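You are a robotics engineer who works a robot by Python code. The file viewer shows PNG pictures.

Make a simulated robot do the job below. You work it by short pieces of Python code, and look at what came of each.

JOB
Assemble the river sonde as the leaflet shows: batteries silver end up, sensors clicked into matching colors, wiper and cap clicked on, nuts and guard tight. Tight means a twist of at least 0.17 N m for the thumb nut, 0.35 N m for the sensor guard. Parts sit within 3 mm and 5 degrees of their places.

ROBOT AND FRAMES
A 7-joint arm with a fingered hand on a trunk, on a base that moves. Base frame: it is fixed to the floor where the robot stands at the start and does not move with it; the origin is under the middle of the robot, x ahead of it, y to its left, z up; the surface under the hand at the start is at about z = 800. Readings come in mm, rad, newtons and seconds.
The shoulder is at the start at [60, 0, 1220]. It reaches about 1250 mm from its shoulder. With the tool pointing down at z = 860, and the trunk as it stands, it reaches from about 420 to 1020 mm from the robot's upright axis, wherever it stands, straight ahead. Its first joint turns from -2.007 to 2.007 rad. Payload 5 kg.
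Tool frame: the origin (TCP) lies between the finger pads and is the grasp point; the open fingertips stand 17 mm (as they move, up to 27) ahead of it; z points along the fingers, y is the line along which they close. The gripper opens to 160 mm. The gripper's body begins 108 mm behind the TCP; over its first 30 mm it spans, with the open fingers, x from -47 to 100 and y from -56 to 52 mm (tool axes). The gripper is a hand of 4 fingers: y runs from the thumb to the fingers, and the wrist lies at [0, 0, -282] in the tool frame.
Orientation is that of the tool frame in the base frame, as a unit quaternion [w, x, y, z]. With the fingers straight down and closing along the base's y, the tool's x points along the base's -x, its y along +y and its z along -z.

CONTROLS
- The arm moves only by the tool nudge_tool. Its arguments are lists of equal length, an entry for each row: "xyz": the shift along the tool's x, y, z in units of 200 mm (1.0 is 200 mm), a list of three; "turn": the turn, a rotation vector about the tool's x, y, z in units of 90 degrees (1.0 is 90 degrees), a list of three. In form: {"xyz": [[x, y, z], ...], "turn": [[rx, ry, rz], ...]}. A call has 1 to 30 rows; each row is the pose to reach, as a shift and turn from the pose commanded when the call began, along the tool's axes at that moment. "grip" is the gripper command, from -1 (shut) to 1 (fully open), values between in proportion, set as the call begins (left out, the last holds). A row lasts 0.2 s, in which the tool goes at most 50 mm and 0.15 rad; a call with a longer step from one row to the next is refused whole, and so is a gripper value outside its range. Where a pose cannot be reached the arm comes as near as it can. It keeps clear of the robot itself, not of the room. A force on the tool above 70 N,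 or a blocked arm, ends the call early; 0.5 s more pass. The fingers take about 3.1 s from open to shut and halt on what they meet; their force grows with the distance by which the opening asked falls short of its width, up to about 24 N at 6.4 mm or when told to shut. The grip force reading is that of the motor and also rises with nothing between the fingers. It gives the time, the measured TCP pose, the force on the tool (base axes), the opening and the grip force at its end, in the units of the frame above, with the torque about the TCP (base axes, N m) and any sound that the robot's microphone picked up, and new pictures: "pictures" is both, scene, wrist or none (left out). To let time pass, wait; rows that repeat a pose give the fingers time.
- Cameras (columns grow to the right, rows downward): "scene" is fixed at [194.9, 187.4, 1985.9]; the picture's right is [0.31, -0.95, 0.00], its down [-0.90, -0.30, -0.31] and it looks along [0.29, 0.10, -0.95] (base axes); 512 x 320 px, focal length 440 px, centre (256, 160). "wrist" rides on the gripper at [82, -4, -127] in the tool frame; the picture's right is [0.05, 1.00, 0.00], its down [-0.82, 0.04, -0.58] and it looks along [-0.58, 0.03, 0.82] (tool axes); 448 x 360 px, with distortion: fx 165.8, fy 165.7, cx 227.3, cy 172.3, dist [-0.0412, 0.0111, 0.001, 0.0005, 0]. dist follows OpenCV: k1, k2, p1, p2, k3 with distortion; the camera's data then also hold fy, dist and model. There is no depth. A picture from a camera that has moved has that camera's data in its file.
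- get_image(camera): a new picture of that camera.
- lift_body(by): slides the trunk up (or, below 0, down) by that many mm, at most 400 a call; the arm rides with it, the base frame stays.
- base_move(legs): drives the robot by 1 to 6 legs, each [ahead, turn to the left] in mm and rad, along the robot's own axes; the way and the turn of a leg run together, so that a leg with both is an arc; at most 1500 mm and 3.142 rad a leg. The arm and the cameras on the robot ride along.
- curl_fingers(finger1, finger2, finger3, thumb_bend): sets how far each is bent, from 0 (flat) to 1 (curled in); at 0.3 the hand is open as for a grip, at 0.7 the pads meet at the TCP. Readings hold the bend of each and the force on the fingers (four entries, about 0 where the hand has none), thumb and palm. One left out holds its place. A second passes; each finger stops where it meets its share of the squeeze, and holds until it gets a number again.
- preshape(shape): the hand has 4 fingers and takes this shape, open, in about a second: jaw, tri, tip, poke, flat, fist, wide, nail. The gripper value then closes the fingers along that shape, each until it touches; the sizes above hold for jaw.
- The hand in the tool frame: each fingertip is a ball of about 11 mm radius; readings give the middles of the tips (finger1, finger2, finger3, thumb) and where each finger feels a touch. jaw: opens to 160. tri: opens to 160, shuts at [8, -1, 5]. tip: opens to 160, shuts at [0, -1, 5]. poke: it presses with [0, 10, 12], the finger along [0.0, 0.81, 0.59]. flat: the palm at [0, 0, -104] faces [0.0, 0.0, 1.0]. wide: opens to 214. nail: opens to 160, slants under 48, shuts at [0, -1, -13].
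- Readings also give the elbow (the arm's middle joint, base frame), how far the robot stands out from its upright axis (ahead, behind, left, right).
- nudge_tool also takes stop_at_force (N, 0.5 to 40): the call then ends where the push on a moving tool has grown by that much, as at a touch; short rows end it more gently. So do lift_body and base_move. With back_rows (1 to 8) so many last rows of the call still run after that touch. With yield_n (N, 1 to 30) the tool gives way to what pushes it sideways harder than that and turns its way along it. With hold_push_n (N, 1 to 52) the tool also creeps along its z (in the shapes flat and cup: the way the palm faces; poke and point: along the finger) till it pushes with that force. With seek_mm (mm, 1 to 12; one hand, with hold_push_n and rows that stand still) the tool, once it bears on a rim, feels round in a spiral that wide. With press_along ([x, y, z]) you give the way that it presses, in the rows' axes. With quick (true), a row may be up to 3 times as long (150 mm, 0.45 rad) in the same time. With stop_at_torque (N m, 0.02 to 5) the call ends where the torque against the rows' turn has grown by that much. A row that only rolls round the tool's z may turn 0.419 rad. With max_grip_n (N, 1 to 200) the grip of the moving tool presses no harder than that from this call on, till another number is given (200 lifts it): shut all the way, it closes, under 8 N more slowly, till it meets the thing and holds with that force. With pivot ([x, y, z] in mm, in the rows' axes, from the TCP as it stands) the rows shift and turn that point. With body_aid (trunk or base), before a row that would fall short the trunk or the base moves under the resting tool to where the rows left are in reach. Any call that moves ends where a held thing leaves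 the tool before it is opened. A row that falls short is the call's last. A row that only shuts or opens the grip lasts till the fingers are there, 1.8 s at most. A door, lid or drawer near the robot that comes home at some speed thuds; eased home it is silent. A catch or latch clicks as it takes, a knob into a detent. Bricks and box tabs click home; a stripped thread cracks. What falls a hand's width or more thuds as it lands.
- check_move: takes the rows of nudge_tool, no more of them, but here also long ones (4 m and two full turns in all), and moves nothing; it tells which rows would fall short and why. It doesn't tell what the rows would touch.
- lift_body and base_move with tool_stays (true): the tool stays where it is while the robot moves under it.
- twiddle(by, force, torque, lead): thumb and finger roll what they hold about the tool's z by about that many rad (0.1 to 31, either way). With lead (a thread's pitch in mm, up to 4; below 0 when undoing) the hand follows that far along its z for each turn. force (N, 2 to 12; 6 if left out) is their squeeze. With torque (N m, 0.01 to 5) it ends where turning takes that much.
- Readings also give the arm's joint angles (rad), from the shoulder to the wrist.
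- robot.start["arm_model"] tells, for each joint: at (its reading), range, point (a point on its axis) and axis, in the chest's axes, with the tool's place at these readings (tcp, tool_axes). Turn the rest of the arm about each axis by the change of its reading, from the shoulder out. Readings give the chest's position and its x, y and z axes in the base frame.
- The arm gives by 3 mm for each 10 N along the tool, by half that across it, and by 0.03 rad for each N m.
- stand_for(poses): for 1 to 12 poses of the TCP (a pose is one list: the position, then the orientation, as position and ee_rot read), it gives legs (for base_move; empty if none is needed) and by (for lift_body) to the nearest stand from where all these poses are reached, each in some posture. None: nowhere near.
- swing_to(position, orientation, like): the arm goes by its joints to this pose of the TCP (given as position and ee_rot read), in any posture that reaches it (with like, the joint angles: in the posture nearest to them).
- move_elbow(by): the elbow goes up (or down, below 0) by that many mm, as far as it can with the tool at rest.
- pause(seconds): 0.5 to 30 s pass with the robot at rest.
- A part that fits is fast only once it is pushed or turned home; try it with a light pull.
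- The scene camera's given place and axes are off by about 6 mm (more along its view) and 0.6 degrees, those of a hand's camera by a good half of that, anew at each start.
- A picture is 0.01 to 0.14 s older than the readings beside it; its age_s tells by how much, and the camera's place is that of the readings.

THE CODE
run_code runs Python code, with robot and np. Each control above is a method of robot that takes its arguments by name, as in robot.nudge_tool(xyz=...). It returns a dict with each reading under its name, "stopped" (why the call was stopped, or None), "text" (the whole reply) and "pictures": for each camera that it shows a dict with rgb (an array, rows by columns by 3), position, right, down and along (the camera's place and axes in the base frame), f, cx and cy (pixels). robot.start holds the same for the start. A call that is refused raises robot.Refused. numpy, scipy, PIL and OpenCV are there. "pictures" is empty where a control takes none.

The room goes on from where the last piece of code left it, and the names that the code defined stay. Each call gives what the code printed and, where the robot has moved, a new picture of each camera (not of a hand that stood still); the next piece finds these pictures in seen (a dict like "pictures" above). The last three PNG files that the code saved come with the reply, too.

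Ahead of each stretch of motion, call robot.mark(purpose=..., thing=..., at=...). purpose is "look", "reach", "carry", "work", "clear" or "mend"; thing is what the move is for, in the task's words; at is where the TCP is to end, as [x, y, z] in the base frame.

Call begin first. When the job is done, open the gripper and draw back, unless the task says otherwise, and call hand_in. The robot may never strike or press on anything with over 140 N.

Request:
begin()

```text
The code runs in /workdir/runs/start0.
time_s: 0.0
position: [640.0, 60.4, 1070.6]
ee_rot: [0.0, -0.001, 1.0, 0.0]
ft_force: [-0.5, -0.3, 0.8]
wrist_torque: [0.0, -0.01, 0.01]
gripper_width: 160.0
grasp_force: 0.0
shape: jaw
bend: [0.3, 0.3, 0.3, 0.3]
finger forces: [0.0, 0.1, 0.0, 0.0, 0.0, 0.1]
fingertips: [[30.0, 89.6, 7.0], [-0.4, 90.4, 6.6], [-29.6, 90.0, 7.4], [0.1, -92.0, 3.9]]
joint angles: [0.141, 0.424, 0.298, 1.984, -0.178, 0.757, -1.307]
elbow: [303.1, -23.3, 1657.0]
trunk travel left (down, up): [-575.0, 415.0]
robot x, y, heading: [1.8, -1.6, 0.003]
stands out: [704.0, 310.0, 350.0, 350.0]
chest position: [0.0, -0.1, 1220.3]
chest axes: [[1.0, 0.0, -0.0001], [0.0, 1.0, -0.0001], [0.0001, 0.0001, 1.0]]
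at 0 s; pictures: scene, wrist
```

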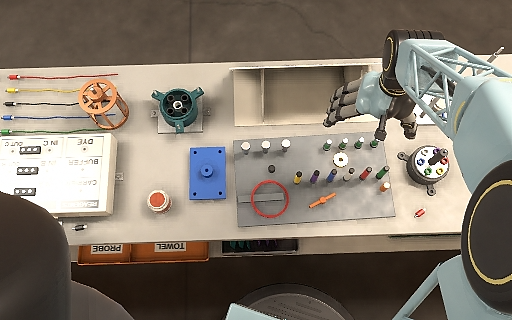

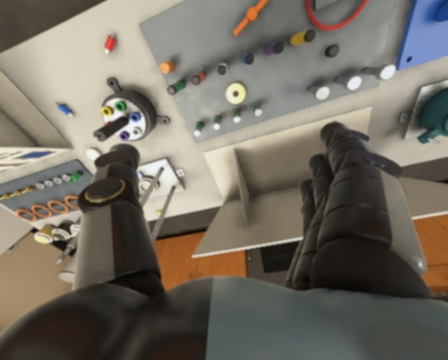

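```python
import numpy as np, cv2, json
from PIL import Image
print(robot.start.keys())
print(robot.start['text'])
print(robot.start['arm_model'])
for k,p in robot.start['pictures'].items():
    print(k,{a:b for a,b in p.items() if a!='rgb'})
def save(p,name,s=3,box=None):
    im=Image.fromarray(p['rgb'] if isinstance(p,dict) else p)
    if box: im=im.crop(box)
    im=im.resize((int(im.width*s),int(im.height*s)),Image.BICUBIC)
    im.save(name)
save(robot.start['pictures']['scene'],'s.png',3)
save(robot.start['pictures']['wrist'],'w.png',3)
```

```text
dict_keys(['stopped', 'text', 'time_s', 'position', 'ee_rot', 'ft_force', 'wrist_torque', 'gripper_width', 'grasp_force', 'shape', 'bend', 'finger forces', 'fingertips', 'joint angles', 'elbow', 'trunk travel left (down, up)', 'robot x, y, heading', 'stands out', 'chest position', 'chest axes', 'pictures', 'arm_model'])
time_s: 0.0
position: [640.0, 60.4, 1070.6]
ee_rot: [0.0, -0.001, 1.0, 0.0]
ft_force: [-0.5, -0.3, 0.8]
wrist_torque: [0.0, -0.01, 0.01]
gripper_width: 160.0
grasp_force: 0.0
shape: jaw
bend: [0.3, 0.3, 0.3, 0.3]
finger forces: [0.0, 0.1, 0.0, 0.0, 0.0, 0.1]
fingertips: [[30.0, 89.6, 7.0], [-0.4, 90.4, 6.6], [-29.6, 90.0, 7.4], [0.1, -92.0, 3.9]]
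joint angles: [0.141, 0.424, 0.298, 1.984, -0.178, 0.757, -1.307]
elbow: [303.1, -23.3, 1657.0]
trunk travel left (down, up): [-575.0, 415.0]
robot x, y, heading: [1.8, -1.6, 0.003]
stands out: [704.0, 310.0, 350.0, 350.0]
chest position: [0.0, -0.1, 1220.3]
chest axes: [[1.0, 0.0, -0.0001], [0.0, 1.0, -0.0001], [0.0001, 0.0001, 1.0]]
{'at': [0.14102, 0.42394, 0.29915, 1.98514, -0.17855, 0.75712, -1.3076], 'range': [[-1.95477, 1.95477], [-0.31416, 2.70526], [-2.56563, 2.56563], [0.03491, 2.56563], [-2.86234, 2.86234], [-2.00713, 2.00713], [-3.00197, 3.00197]], 'point': [[59.9, -0.1, -99.9], [59.9, -0.1, 0.1], [120.9, -8.8, 136.6], [302.2, -21.7, 438.1], [431.8, 5.3, 360.2], [639.7, 61.1, 132.5], [639.8, 61.1, 62.5]], 'axis': [[0.0001, 0.0001, -1.0], [0.1406, 0.9901, 0.0001], [0.4071, -0.0579, 0.9115], [-0.1316, 0.9839, 0.1213], [0.6634, 0.1783, -0.7267], [-0.2603, 0.9655, -0.0007], [0.0004, -0.0006, -1.0]], 'slides': [False, False, False, False, False, False, False], 'tcp': [639.8, 61.0, -149.2], 'tool_axes': [[-1.0, -0.0001, -0.0004], [-0.0001, 1.0, -0.0006], [0.0004, -0.0006, -1.0]]}
scene {'position': array([ 194.9,  187.4, 1985.9]), 'right': array([ 0.3135, -0.9496,  0.    ]), 'down': array([-0.9032, -0.2982, -0.3087]), 'along': array([ 0.2931,  0.0968, -0.9512]), 'f': 439.6, 'cx': 256.0, 'cy': 160.0, 'age_s': 0.029}
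wrist {'position': array([ 557.7,   57.2, 1197.9]), 'right': array([-0.0526,  0.9987, -0.0015]), 'down': array([0.815 , 0.0438, 0.5778]), 'along': array([ 0.5771,  0.0292, -0.8161]), 'f': 165.8, 'cx': 227.3, 'cy': 172.3, 'fy': 165.7, 'dist': array([-0.0412,  0.0111,  0.001 ,  0.0005,  0.    ]), 'model': 'radial', 'age_s': 0.038}
at 0 s; pictures: s.png, w.png
```

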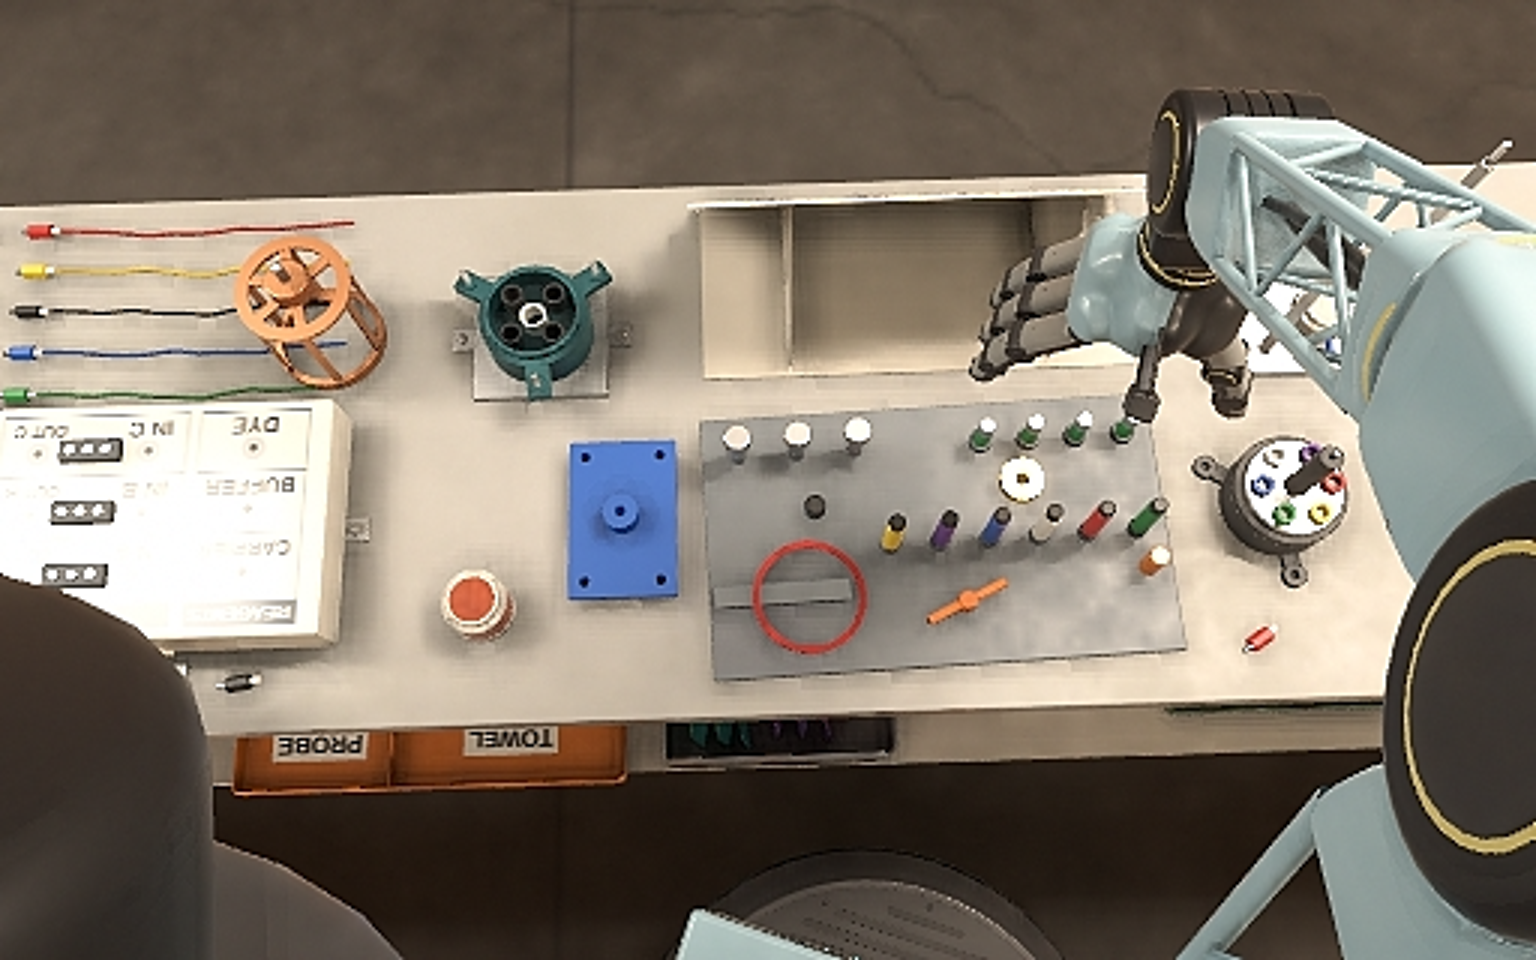

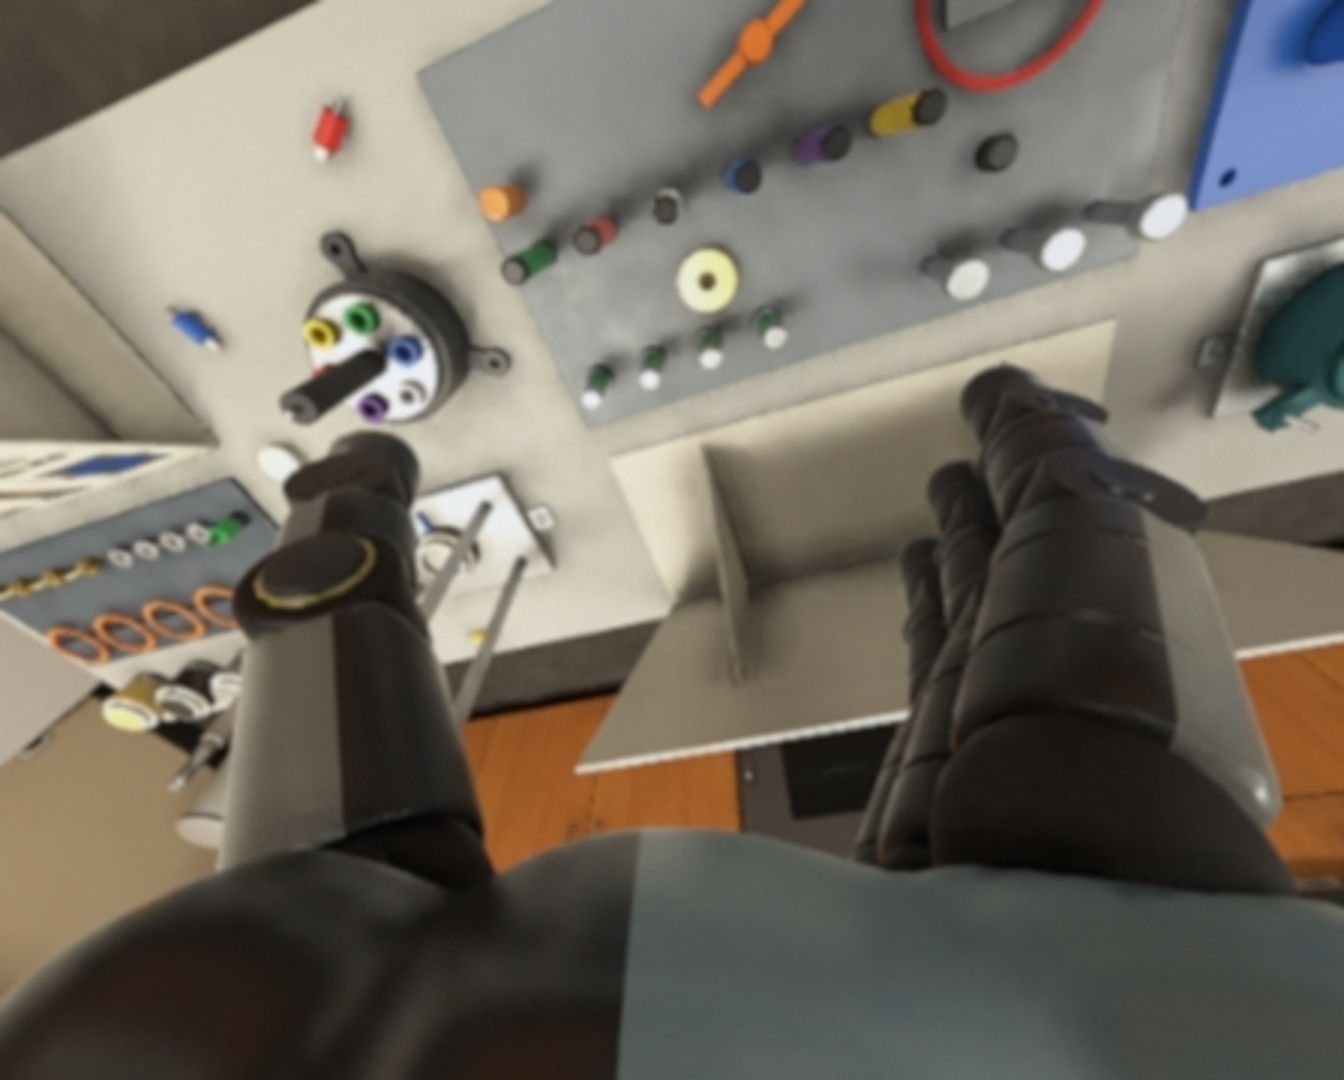

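```python
from scipy.spatial.transform import Rotation as Rot
def ray(p,u,v):
    if 'dist' in p:
        K=np.array([[p['f'],0,p['cx']],[0,p['fy'],p['cy']],[0,0,1.]])
        x,y=cv2.undistortPointsIter(np.array([[[u,v]]],float),K,np.array(p['dist']),None,None,(3,100,1e-9))[0,0]
    else:
        x=(u-p['cx'])/p['f']; y=(v-p['cy'])/p['f']
    d=np.array(p['right'])*x+np.array(p['down'])*y+np.array(p['along'])
    return np.array(p['position']),d/np.linalg.norm(d)
def onz(p,u,v,z=800):
    o,d=ray(p,u,v); return o+d*(z-o[2])/d[2]
def proj(p,X):
    X=np.atleast_2d(X)-np.array(p['position'])
    c=np.stack([X@p['right'],X@p['down'],X@p['along']],1)
    x=c[:,0]/c[:,2]; y=c[:,1]/c[:,2]
    if 'dist' in p:
        k1,k2,p1,p2,k3=p['dist']; r2=x*x+y*y; rad=1+k1*r2+k2*r2**2+k3*r2**3
        x,y=x*rad+2*p1*x*y+p2*(r2+2*x*x), y*rad+p1*(r2+2*y*y)+2*p2*x*y
        return np.stack([x*p['f']+p['cx'],y*p['fy']+p['cy']],1)
    return np.stack([x*p['f']+p['cx'],y*p['f']+p['cy']],1)
def tri(obs):
    A=np.zeros((3,3));b=np.zeros(3);rs=[]
    for p,u,v in obs:
        o,d=ray(p,u,v);M=np.eye(3)-np.outer(d,d);A+=M;b+=M@o;rs.append((o,M))
    X=np.linalg.solve(A,b)
    return X,[round(float(np.linalg.norm(M@(X-o))),1) for o,M in rs]
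np.set_printoptions(precision=1,suppress=True,linewidth=150)
S0=robot.start['pictures']['scene'];W0=robot.start['pictures']['wrist']
def c3(u,v): return ((u+.5)/3-.5,(v+.5)/3-.5)
pairs={'matFR':((1186,649),(418,75)),'matBR':((1146,395),(590,428)),'matBL':((699,422),(1140,258)),
'nut':((1021,479),(707,281)),'wiper':((967,601),(756,41)),'cap':((814,504),(998,152)),
'yel':((897,521),(931,106)),'pur':((950,518),(835,142)),'blu':((1002,514),(746,176)),'wht':((1054,511),(665,208)),'red':((1107,507),(588,240)),'grn':((1160,504),(516,270)),'org':((1160,555),(497,203)),
'b1':((987,426),(774,336)),'b2':((1036,423),(711,356)),'b3':((1085,419),(650,378)),
's1':((737,438),(1163,216)),'s2':((797,434),(1063,248)),'s3':((858,429),(967,279)),'post':((1332,455),(295,412)),
'standL':((703,378),(1116,320)),'ear1':((1294,574),(337,246)),'ear2':((1205,467),(495,362)),
'pblue':((1263,484),(406,350)),'pgrn':((1285,512),(360,318)),'pyel':((1320,511),(319,333))}
for k,(a,b) in pairs.items():
    print(k,*tri([(S0,*c3(*a)),(W0,*c3(*b))]))
for k,uv in {'tableFL':(210,735),'tableFR':(1385,695),'tableBL':(0,207),'tableBR':(1536,162),'teal':(540,350),'guard':(335,340),'blue':(622,520),'jar':(480,612)}.items():
    print(k,onz(S0,*c3(*uv)))
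save(S0,'s1.png',6,(220,110,470,240))
save(W0,'w1.png',6,(0,100,200,290))
```

```text
matFR [517.6 -94.1 833.7] [0.7, 0.7]
matBR [ 637.8   29.4 1041.1] [4.8, 4.8]
matBL [589.8 387.8 808.6] [3.1, 3.1]
nut [621.8  80.8 831.7] [5.5, 5.5]
wiper [496.6  97.4 833.9] [4.6, 4.6]
cap [539.5 255.3 823.3] [6.6, 6.6]
yel [527.1 178.4 895. ] [5.6, 5.6]
pur [543.9 135.4 896.4] [5.7, 5.7]
blu [560.2  93.5 901.9] [6.1, 6.1]
wht [574.1  53.6 914.1] [5.1, 5.1]
red [586.5  16.5 932.7] [3.1, 3.1]
grn [600.1 -20.5 939.2] [0.1, 0.1]
org [575.5 -41.7 887.4] [0.6, 0.6]
b1 [652.8 126.9 850. ] [5.6, 5.6]
b2 [667.2  85.  856. ] [5.9, 5.9]
b3 [676.9  45.1 876.6] [5.8, 5.8]
s1 [564.4 339.2 868.5] [4.6, 4.6]
s2 [584.9 289.1 867.7] [4.9, 4.9]
s3 [606.6 238.  866.5] [5.5, 5.5]
post [ 673.  -140.4  960.8] [3.9, 3.9]
standL [634.9 400.1 801.7] [4.3, 4.3]
ear1 [ 608.  -165.4  844.2] [2.8, 2.8]
ear2 [668.4 -61.8 876.8] [2.0, 2.0]
pblue [ 657.3 -107.2  899.7] [3.7, 3.7]
pgrn [ 639.4 -130.8  897.9] [3.3, 3.3]
pyel [ 650.2 -160.   895.8] [3.6, 3.6]
tableFL [178.8 705.9 800. ]
tableFR [ 541.9 -280.6  800. ]
tableBL [ 593.2 1139.9  800. ]
tableBR [1133.7 -331.2  800. ]
teal [617.9 562.7 800. ]
guard [564.9 757.2 800. ]
blue [480.7 426.8 800. ]
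jar [357.6 519.9 800. ]
at 0 s; pictures: s1.png, w1.png
```

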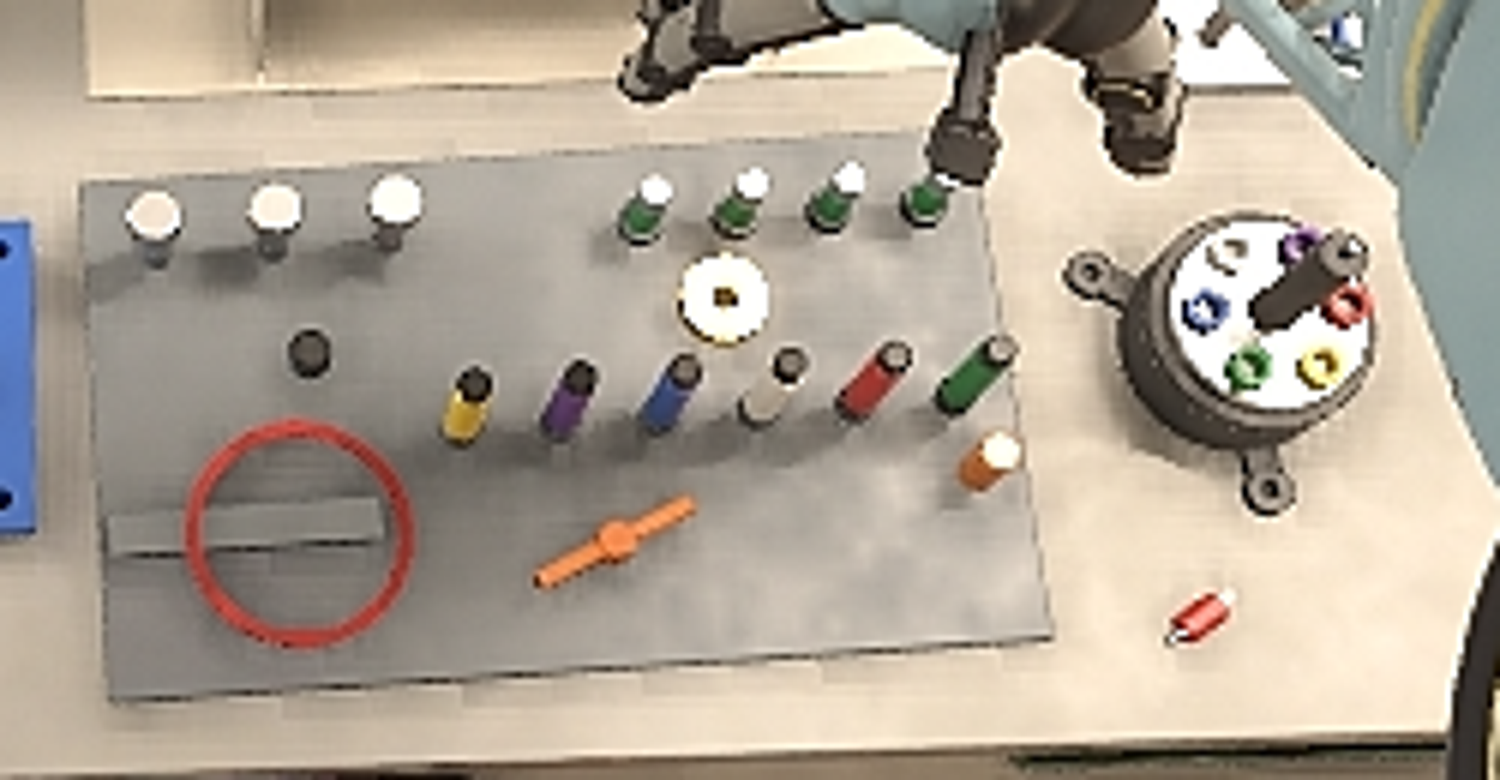

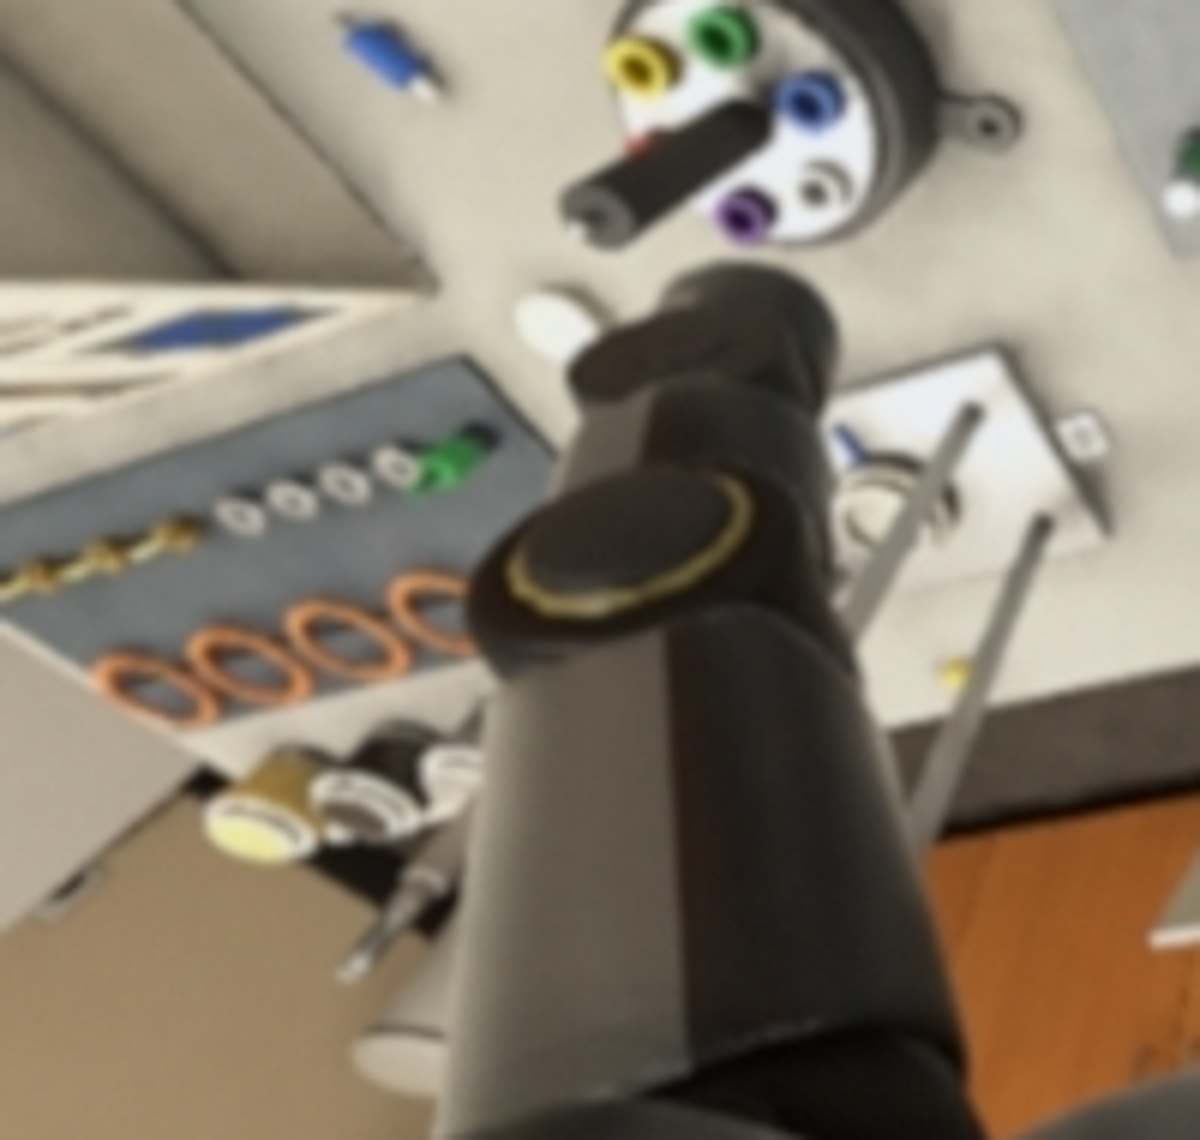

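```python
n=np.array([0.938,0.345,0]);t=np.array([-0.345,0.938,0])
def nt(X): return np.array([X@n,X@t,X[2]])
for k,uv in {'baseNearR':(610,458),'baseNearL':(1116,320),'baseFarR':(667,600),'ribnear':(705,446),'ribfar':(748,590),'tableback':(600,632),'matBR':(590,428),'matFR':(418,75),'matBL':(1140,258),'tablefront':(100,110),'l2corner':(215,447)}.items():
    X=onz(W0,*c3(*uv));print(k,X,nt(X))
for k,uv in {'baseNearL':(703,378),'ribL':(788,370),'ribR':(1020,362),'matFR':(1186,649),'matFL':(716,680),'matBL':(699,422),'matBR':(1146,395)}.items():
    X=onz(S0,*c3(*uv));print(k,X,nt(X))
for z in (950,1000,1025,1050,1075,1100):
    print(z,nt(onz(W0,*c3(578,768),z)),nt(onz(W0,*c3(1300,650),z)),nt(onz(S0,*c3(690,207),z)),nt(onz(S0,*c3(1120,192),z)))
save(S0,'s1.png',6,(210,40,420,140))
save(S0,'s2.png',8,(60,60,240,150))
```

```text
baseNearR [776.2   2.1 800. ] [ 728.8 -265.9  800. ]
baseNearL [631.2 399.2 800. ] [729.7 156.7 800. ]
baseFarR [951.7  59.7 800. ] [ 913.3 -272.4  800. ]
ribnear [759.7  86.9 800. ] [ 742.6 -180.5  800. ]
ribfar [931.8 147.6 800. ] [ 924.9 -183.   800. ]
tableback [1008.4  -17.2  800. ] [ 939.9 -364.   800. ]
matBR [747.4 -14.5 800. ] [ 696.1 -271.5  800. ]
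matFR [ 514.2 -108.9  800. ] [ 444.8 -279.5  800. ]
matBL [587.7 393.  800. ] [686.8 165.9 800. ]
tablefront [ 540.4 -316.   800. ] [ 397.9 -482.9  800. ]
l2corner [ 782.  -361.4  800. ] [ 608.8 -608.7  800. ]
baseNearL [640.  401.8 800. ] [738.9 156.1 800. ]
ribL [673.8 326.1 800. ] [744.5  73.4 800. ]
ribR [752.7 114.2 800. ] [ 745.4 -152.6  800. ]
matFR [ 526.7 -101.7  800. ] [ 459.  -277.1  800. ]
matFL [366.3 294.3 800. ] [445.1 149.7 800. ]
matBL [595.8 390.5 800. ] [693.6 160.8 800. ]
matBR [757.4 -10.3 800. ] [ 706.9 -271.   800. ]
950 [ 962.9 -374.9  950. ] [973.  233.6 950. ] [840.4 158.6 950. ] [ 842.6 -223.4  950. ]
1000 [ 878.2 -327.3 1000. ] [ 886.2  158.5 1000. ] [ 811.8  156.2 1000. ] [ 813.9 -207.4 1000. ]
1025 [ 835.8 -303.5 1025. ] [ 842.8  120.9 1025. ] [ 797.5  155.  1025. ] [ 799.5 -199.4 1025. ]
1050 [ 793.4 -279.7 1050. ] [ 799.5   83.4 1050. ] [ 783.1  153.8 1050. ] [ 785.1 -191.4 1050. ]
1075 [ 751.1 -255.8 1075. ] [ 756.1   45.8 1075. ] [ 768.8  152.6 1075. ] [ 770.8 -183.4 1075. ]
1100 [ 708.7 -232.  1100. ] [ 712.7    8.3 1100. ] [ 754.5  151.4 1100. ] [ 756.4 -175.4 1100. ]
at 0 s; pictures: s1.png, s2.png
```

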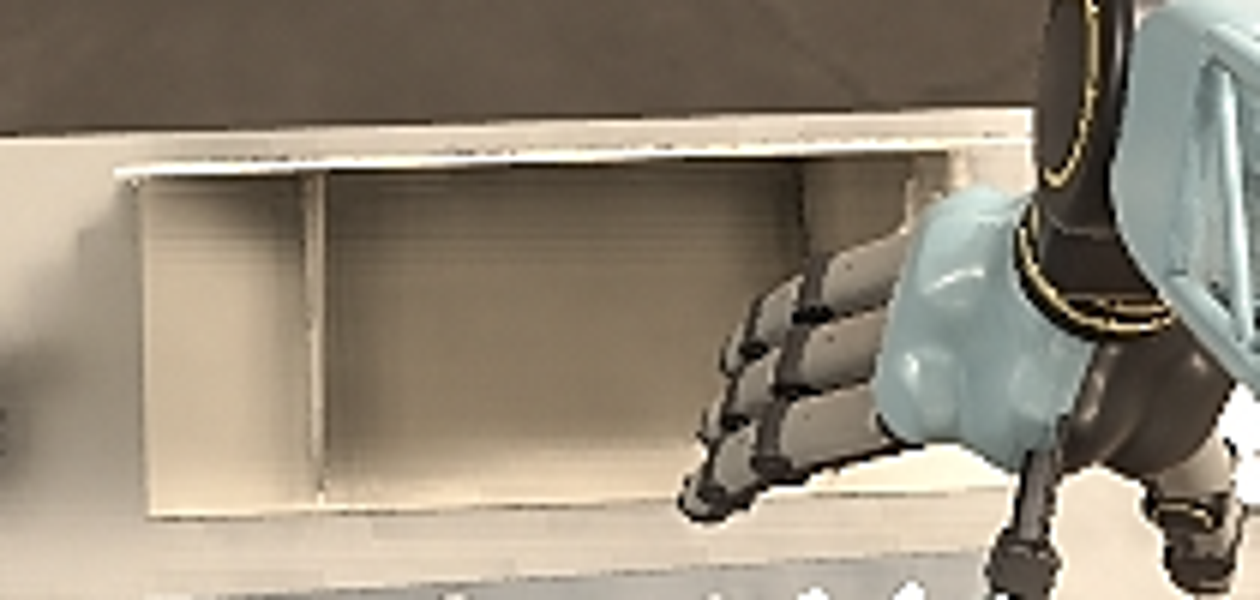

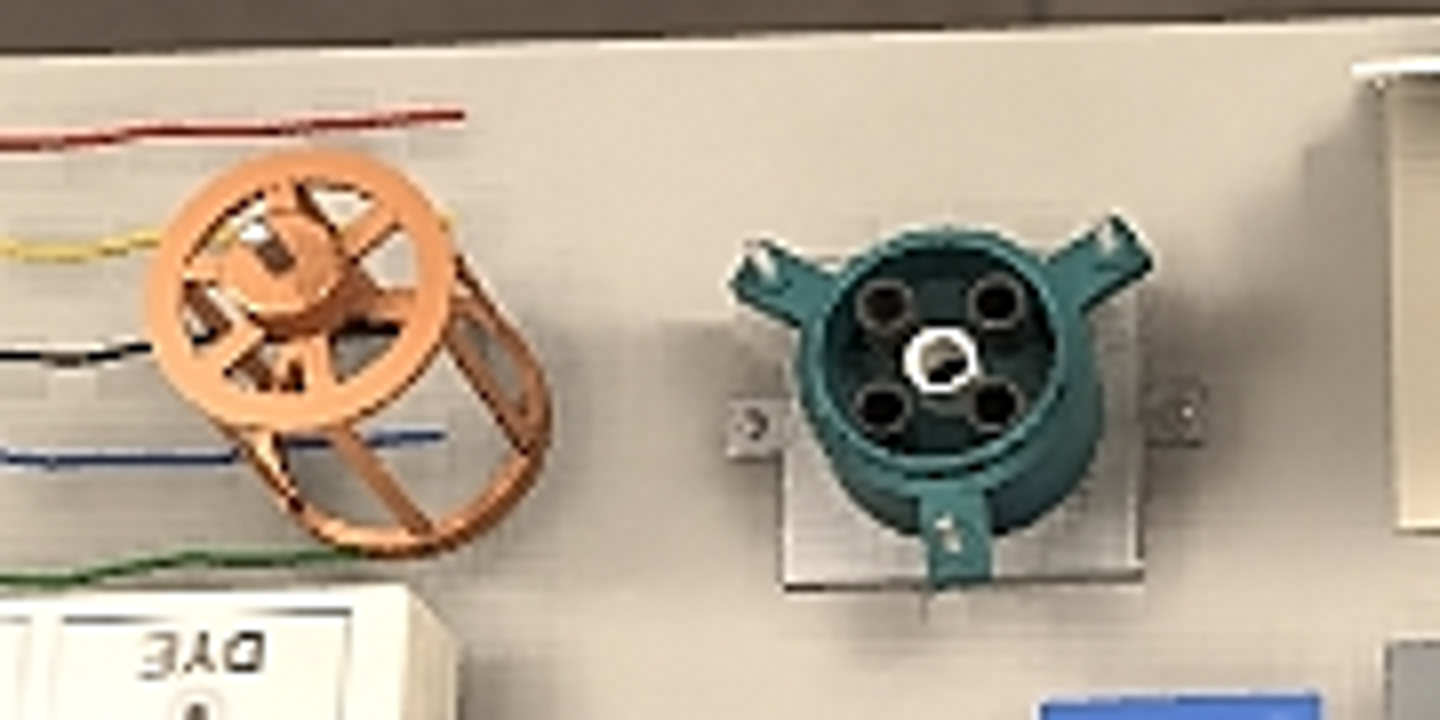

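```python
from scipy.spatial.transform import Slerp
from scipy.interpolate import CubicSpline
import time
def q2R(q): return Rot.from_quat([q[1],q[2],q[3],q[0]])
def R2q(R): x,y,z,w=R.as_quat(); return [w,x,y,z]
def B(a,b,z): return a*n+b*t+np.array([0,0,z])
def RD(yaw,tilt=0,side=0):
    # tool down, tool x at heading yaw (deg); tilt: about tool y ; side: about tool x
    c,s=np.cos(np.radians(yaw)),np.sin(np.radians(yaw))
    M=np.array([[c,s,0],[s,-c,0],[0,0,-1]]).T
    return Rot.from_matrix(M)*Rot.from_euler('y',tilt,degrees=True)*Rot.from_euler('x',side,degrees=True)
class St: pass
st=St(); st.r=robot.start; st.p=np.array(robot.start['position'],float); st.R=q2R(robot.start['ee_rot'])
LOG=[]
def brief(r):
    R=q2R(r['ee_rot']).as_matrix()
    print('t',r['time_s'],'pos',r['position'],'yaw %.1f'%np.degrees(np.arctan2(R[1,0],R[0,0])),'z',np.round(R[:,2],3).tolist(),'F',r['ft_force'],'T',r['wrist_torque'],'w',r['gripper_width'],'g',r['grasp_force'],'stop',r['stopped'])
def rows_for(poses):
    xyz=[(st.R.inv().apply(np.array(p)-st.p)/200).tolist() for p,R in poses]
    turn=[((st.R.inv()*R).as_rotvec()/(np.pi/2)).tolist() for p,R in poses]
    return xyz,turn
def plan(wps,v=45,w=0.14,blend=40,ease=True):
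    # wps: list of (pos,R); polyline with rounded corners, sampled to rows
    P=[st.p]+[np.array(p,float) for p,R in wps]; Rs=[st.R]
    for p,R in wps: Rs.append(R if R is not None else Rs[-1])
    L=[max(np.linalg.norm(P[i+1]-P[i])/v,(Rs[i].inv()*Rs[i+1]).magnitude()/w,1e-3) for i in range(len(wps))]
    s=np.r_[0,np.cumsum(L)]; sl=Slerp(s,Rot.concatenate(Rs)); P=np.array(P)
    def pos(u):
        p=np.array([np.interp(u,s,P[:,k]) for k in range(3)])
        for i in range(1,len(P)-1):
            d0=np.linalg.norm(P[i]-P[i-1]);d1=np.linalg.norm(P[i+1]-P[i])
            if d0<1e-6 or d1<1e-6: continue
            a=min(blend/d0,.45)*L[i-1];b=min(blend/d1,.45)*L[i]
            if s[i]-a<u<s[i]+b:
                A=P[i]-(P[i]-P[i-1])*a/L[i-1];C=P[i]+(P[i+1]-P[i])*b/L[i]
                k=(u-s[i]+a)/a/2 if u<s[i] else .5+(u-s[i])/b/2
                p=(1-k)**2*A+2*k*(1-k)*P[i]+k*k*C
        return p
    T=s[-1]
    if ease and T>1.2:
        N=int(np.ceil(T+1.0)); wt=np.ones(N); wt[0]=.55; wt[-1]=.45
    else:
        N=max(1,int(np.ceil(T))); wt=np.ones(N)
    us=np.cumsum(wt)/wt.sum()*T; us[-1]=T
    return [(pos(u),sl(min(u,T))) for u in us]
def run(poses,show=True,**kw):
    pics=kw.pop('pictures',None)
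    i=0
    while i<len(poses):
        ch=poses[i:i+30]
        while len(ch)>1 and max((st.R.inv()*R).magnitude() for p,R in ch)>3.1: ch=ch[:-1]
        i+=len(ch)
        xyz,turn=rows_for(ch); k=dict(kw)
        if pics and i>=len(poses): k['pictures']=pics
        r=robot.nudge_tool(xyz=xyz,turn=turn,**k); st.r=r; LOG.append(r)
        if r['stopped'] or 'hold_push_n' in kw or 'yield_n' in kw:
            sync(r)
            if r['stopped']: break
        else: st.p=np.array(ch[-1][0],float); st.R=ch[-1][1]
    if show: brief(r)
    return r
def sync(r):
    st.r=r; st.p=np.array(r['position'],float); st.R=q2R(r['ee_rot'])
def go(wps,v=45,w=0.14,blend=40,ease=True,**kw): return run(plan(wps,v,w,blend,ease),**kw)
def chk(wps):
    xyz,turn=rows_for(plan(wps)[:30]); r=robot.check_move(xyz=xyz,turn=turn); print(r['text'])
print(robot.start['position'],robot.start['ee_rot'])
Rl=RD(20.2,-12); print(Rl.as_matrix().round(2))
cam_off=np.array([82,-4,-127.])
pl=B(1040,-57,1110)-Rl.apply(cam_off); print(pl,nt(pl))
wp=[(B(700,-130,1135),RD(125)),(B(900,-70,1130),RD(40,-4)),(pl,Rl)]
print(len(plan(wp))); chk(wp)
```

```text
[640.0, 60.4, 1070.6] [0.0, -0.001, 1.0, 0.0]
[[ 0.9  0.3 -0.2]
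 [ 0.3 -0.9 -0.1]
 [-0.2 -0.  -1. ]]
[ 896.5  264.8 1002.8] [ 932.3  -60.9 1002.8]
22
every row is in reach
fingertips at the last pose, as now bent (base frame): [[954.0, 190.0, 990.0], [926.0, 180.0, 996.0], [899.0, 170.0, 1002.0], [864.0, 351.0, 999.0]]
at 0 s; pictures: scene, wrist
```

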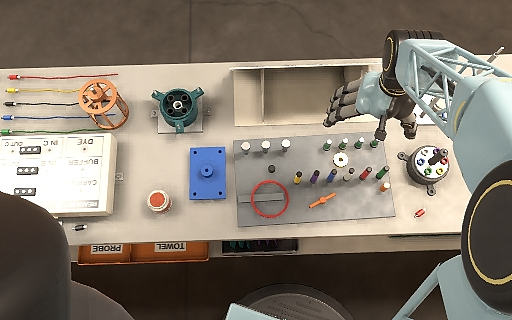

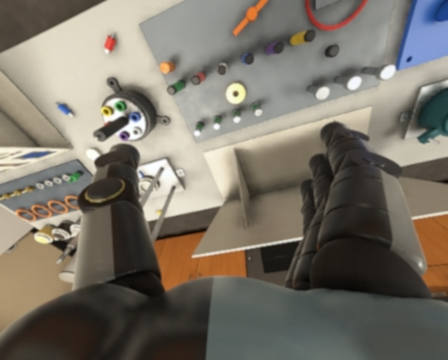

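```python
robot.mark(purpose='look',thing='leaflet',at=pl.tolist())
r=go(wp,pictures='both')
print(r['joint angles'])
W1=r['pictures']['wrist'];S1=r['pictures']['scene']
save(W1,'w.png',3);save(S1,'s.png',3)
```

```text
t 4.9 pos [895.8, 267.3, 1003.8] yaw 19.9 z [-0.198, -0.077, -0.977] F [-0.1, -0.3, -0.5] T [-0.01, 0.01, -0.02] w 160.0 g 0.0 stop None
[-0.386, 1.213, -0.248, 0.634, 0.211, 1.524, 1.461]
at 5 s; pictures: scene, wrist, w.png, s.png
```

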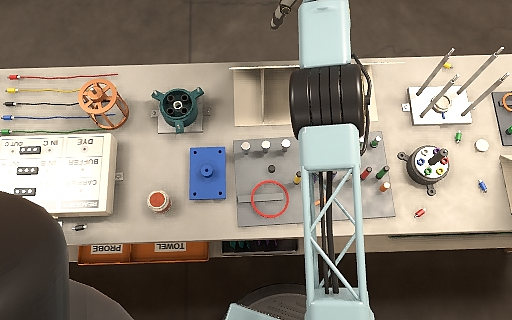

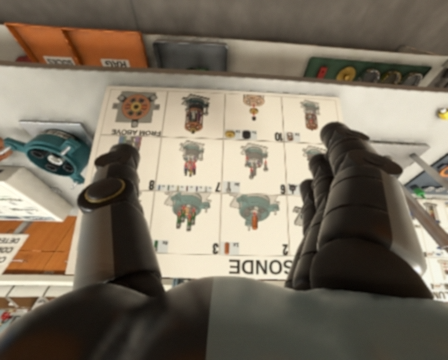

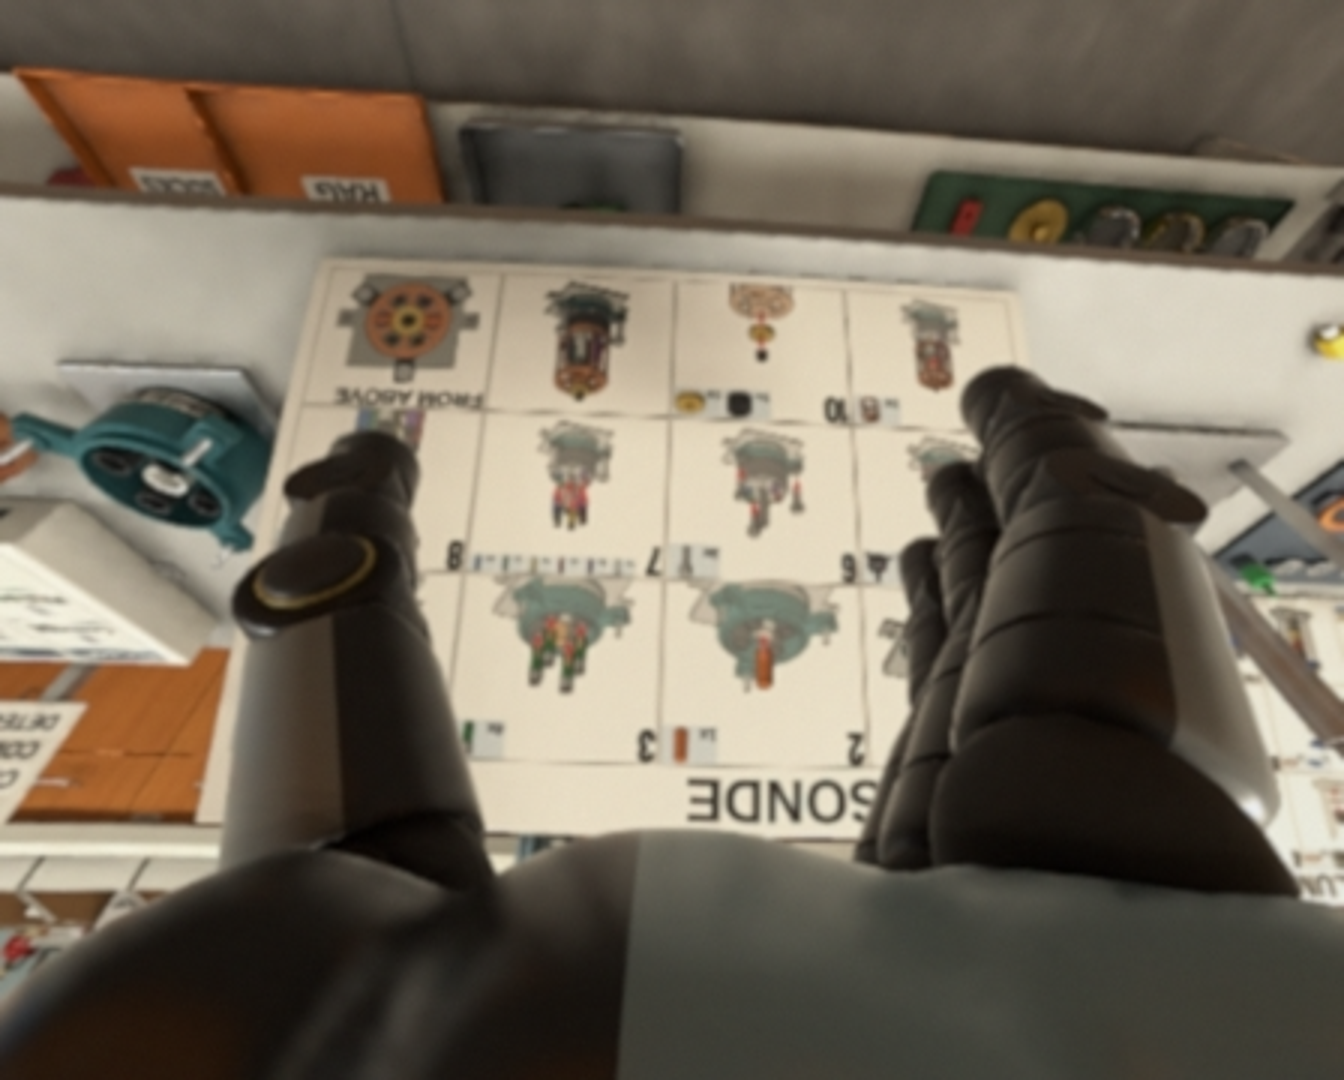

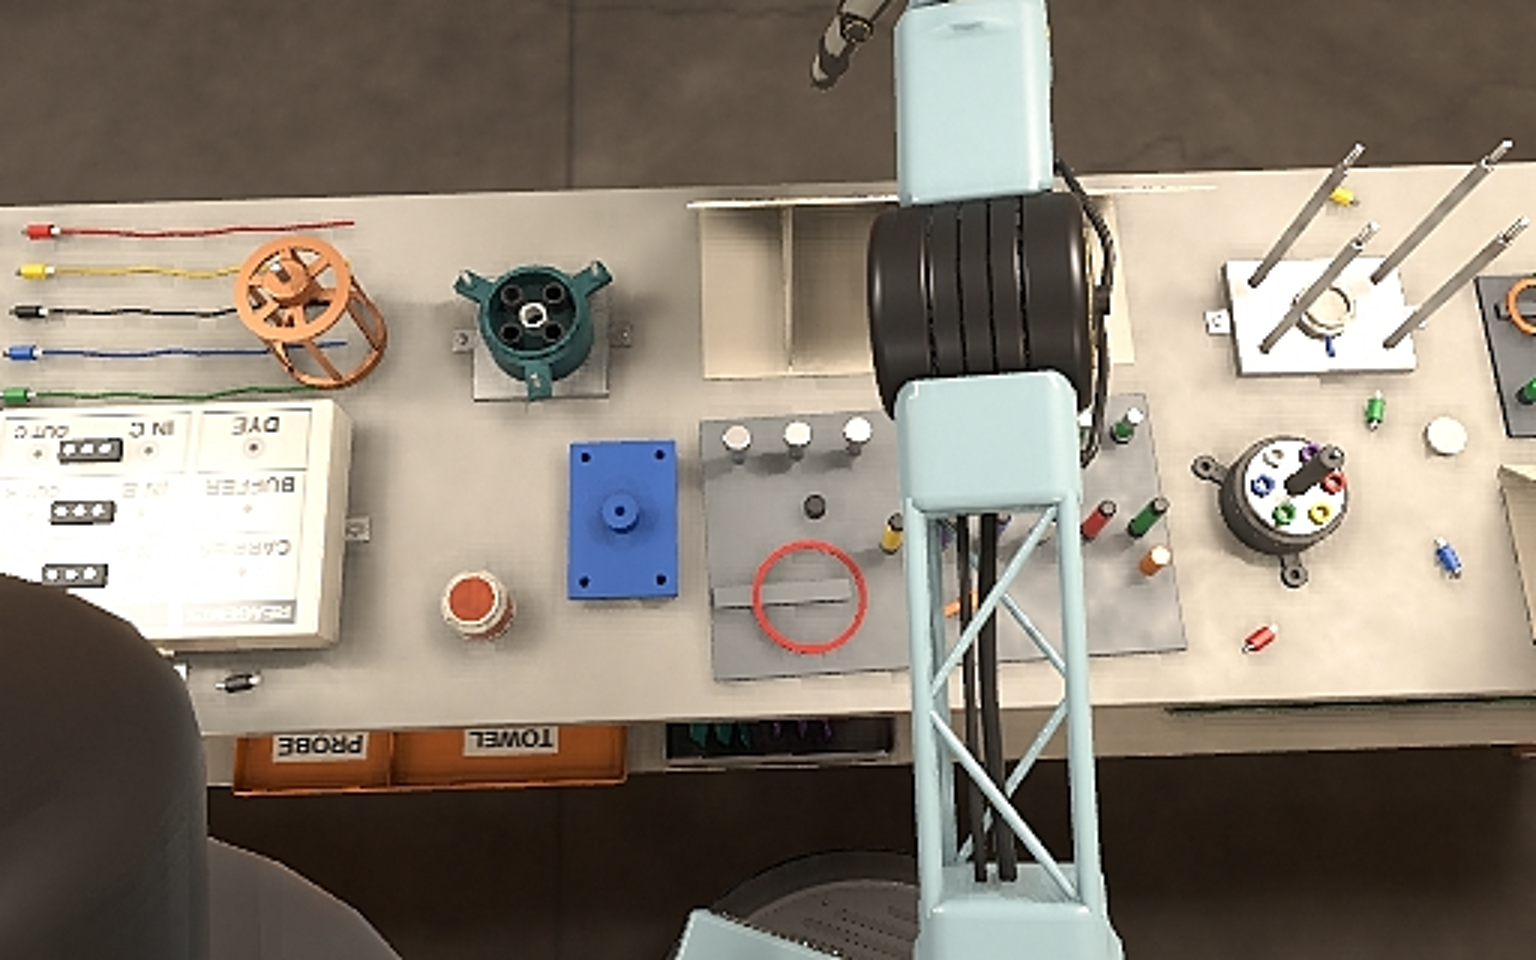

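```python
def avg(cam='wrist',N=6):
    ps=[robot.get_image(camera=cam)['pictures'][cam] for i in range(N)]
    p=dict(ps[-1]); p['rgb']=np.mean([q['rgb'].astype(float) for q in ps],0).round().astype(np.uint8); return p
W1a=avg()
print(np.abs(W1a['rgb'].astype(float)-W1['rgb']).mean())
def sharpen(img,sig,amt):
    f=img.astype(np.float32); return np.clip(f+amt*(f-cv2.GaussianBlur(f,(0,0),sig)),0,255).astype(np.uint8)
def rect(p,O,ux,uy,w,h,s,sh=None):
    gx,gy=np.meshgrid(np.arange(int(w*s))/s,np.arange(int(h*s))/s)
    X=O+gx.reshape(-1,1)*ux+gy.reshape(-1,1)*uy
    uv=proj(p,X).astype(np.float32).reshape(*gx.shape,2)
    img=p['rgb'] if sh is None else sharpen(p['rgb'],*sh)
    return cv2.remap(img,uv[...,0],uv[...,1],cv2.INTER_CUBIC)
O=B(778,-285,1060); dn=(B(920,0,803)-B(778,0,1060)); dn/=np.linalg.norm(dn)
Image.fromarray(rect(W1a,O,t,dn,460,310,3.4,(1.2,1.5))).save('l.png')
```

```text
2.7428674768518517
at 5 s; pictures: l.png
```

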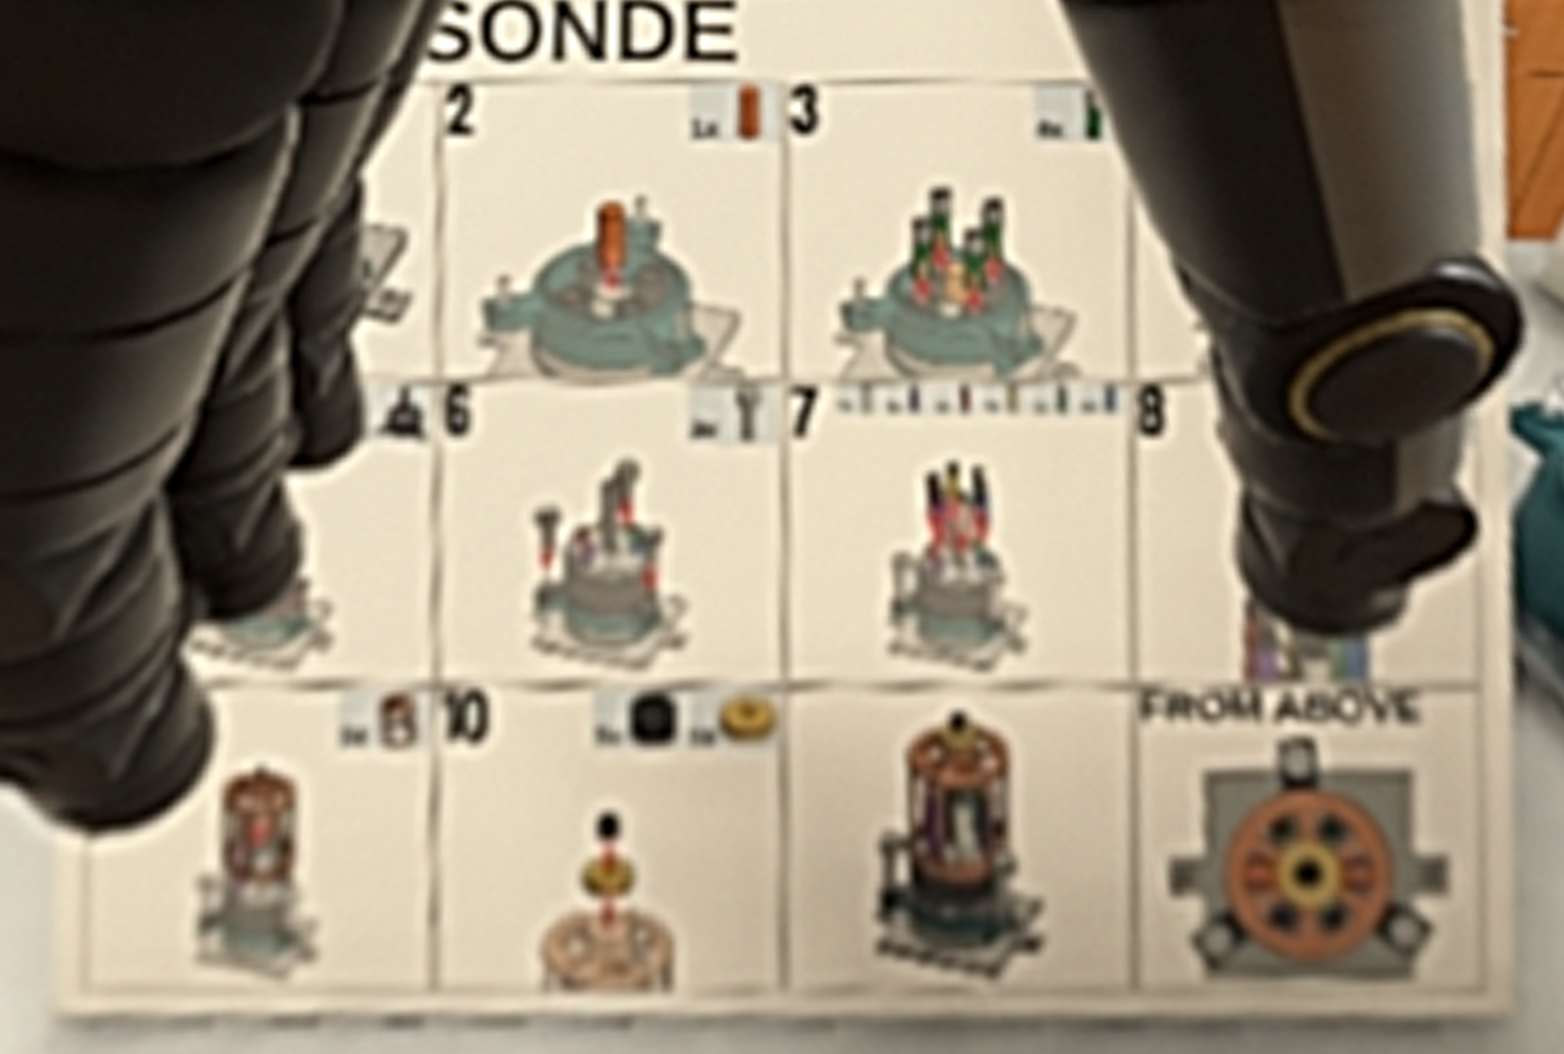

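```python
p2=B(908,-185,985)
robot.mark(purpose='look',thing='leaflet steps 1 and 5',at=p2.tolist())
r=go([(p2,Rl)],pictures='both')
W2=avg();S2=r['pictures']['scene']
Image.fromarray(rect(W2,O-30*dn,t,dn,300,340,4,(1.2,1.5))).save('l.png')
```

```text
t 6.2 pos [915.0, 140.7, 982.4] yaw 20.3 z [-0.198, -0.07, -0.978] F [-0.5, 0.1, 0.0] T [0.0, -0.01, -0.01] w 160.0 g 0.1 stop None
at 6 s; pictures: scene, wrist, l.png
```

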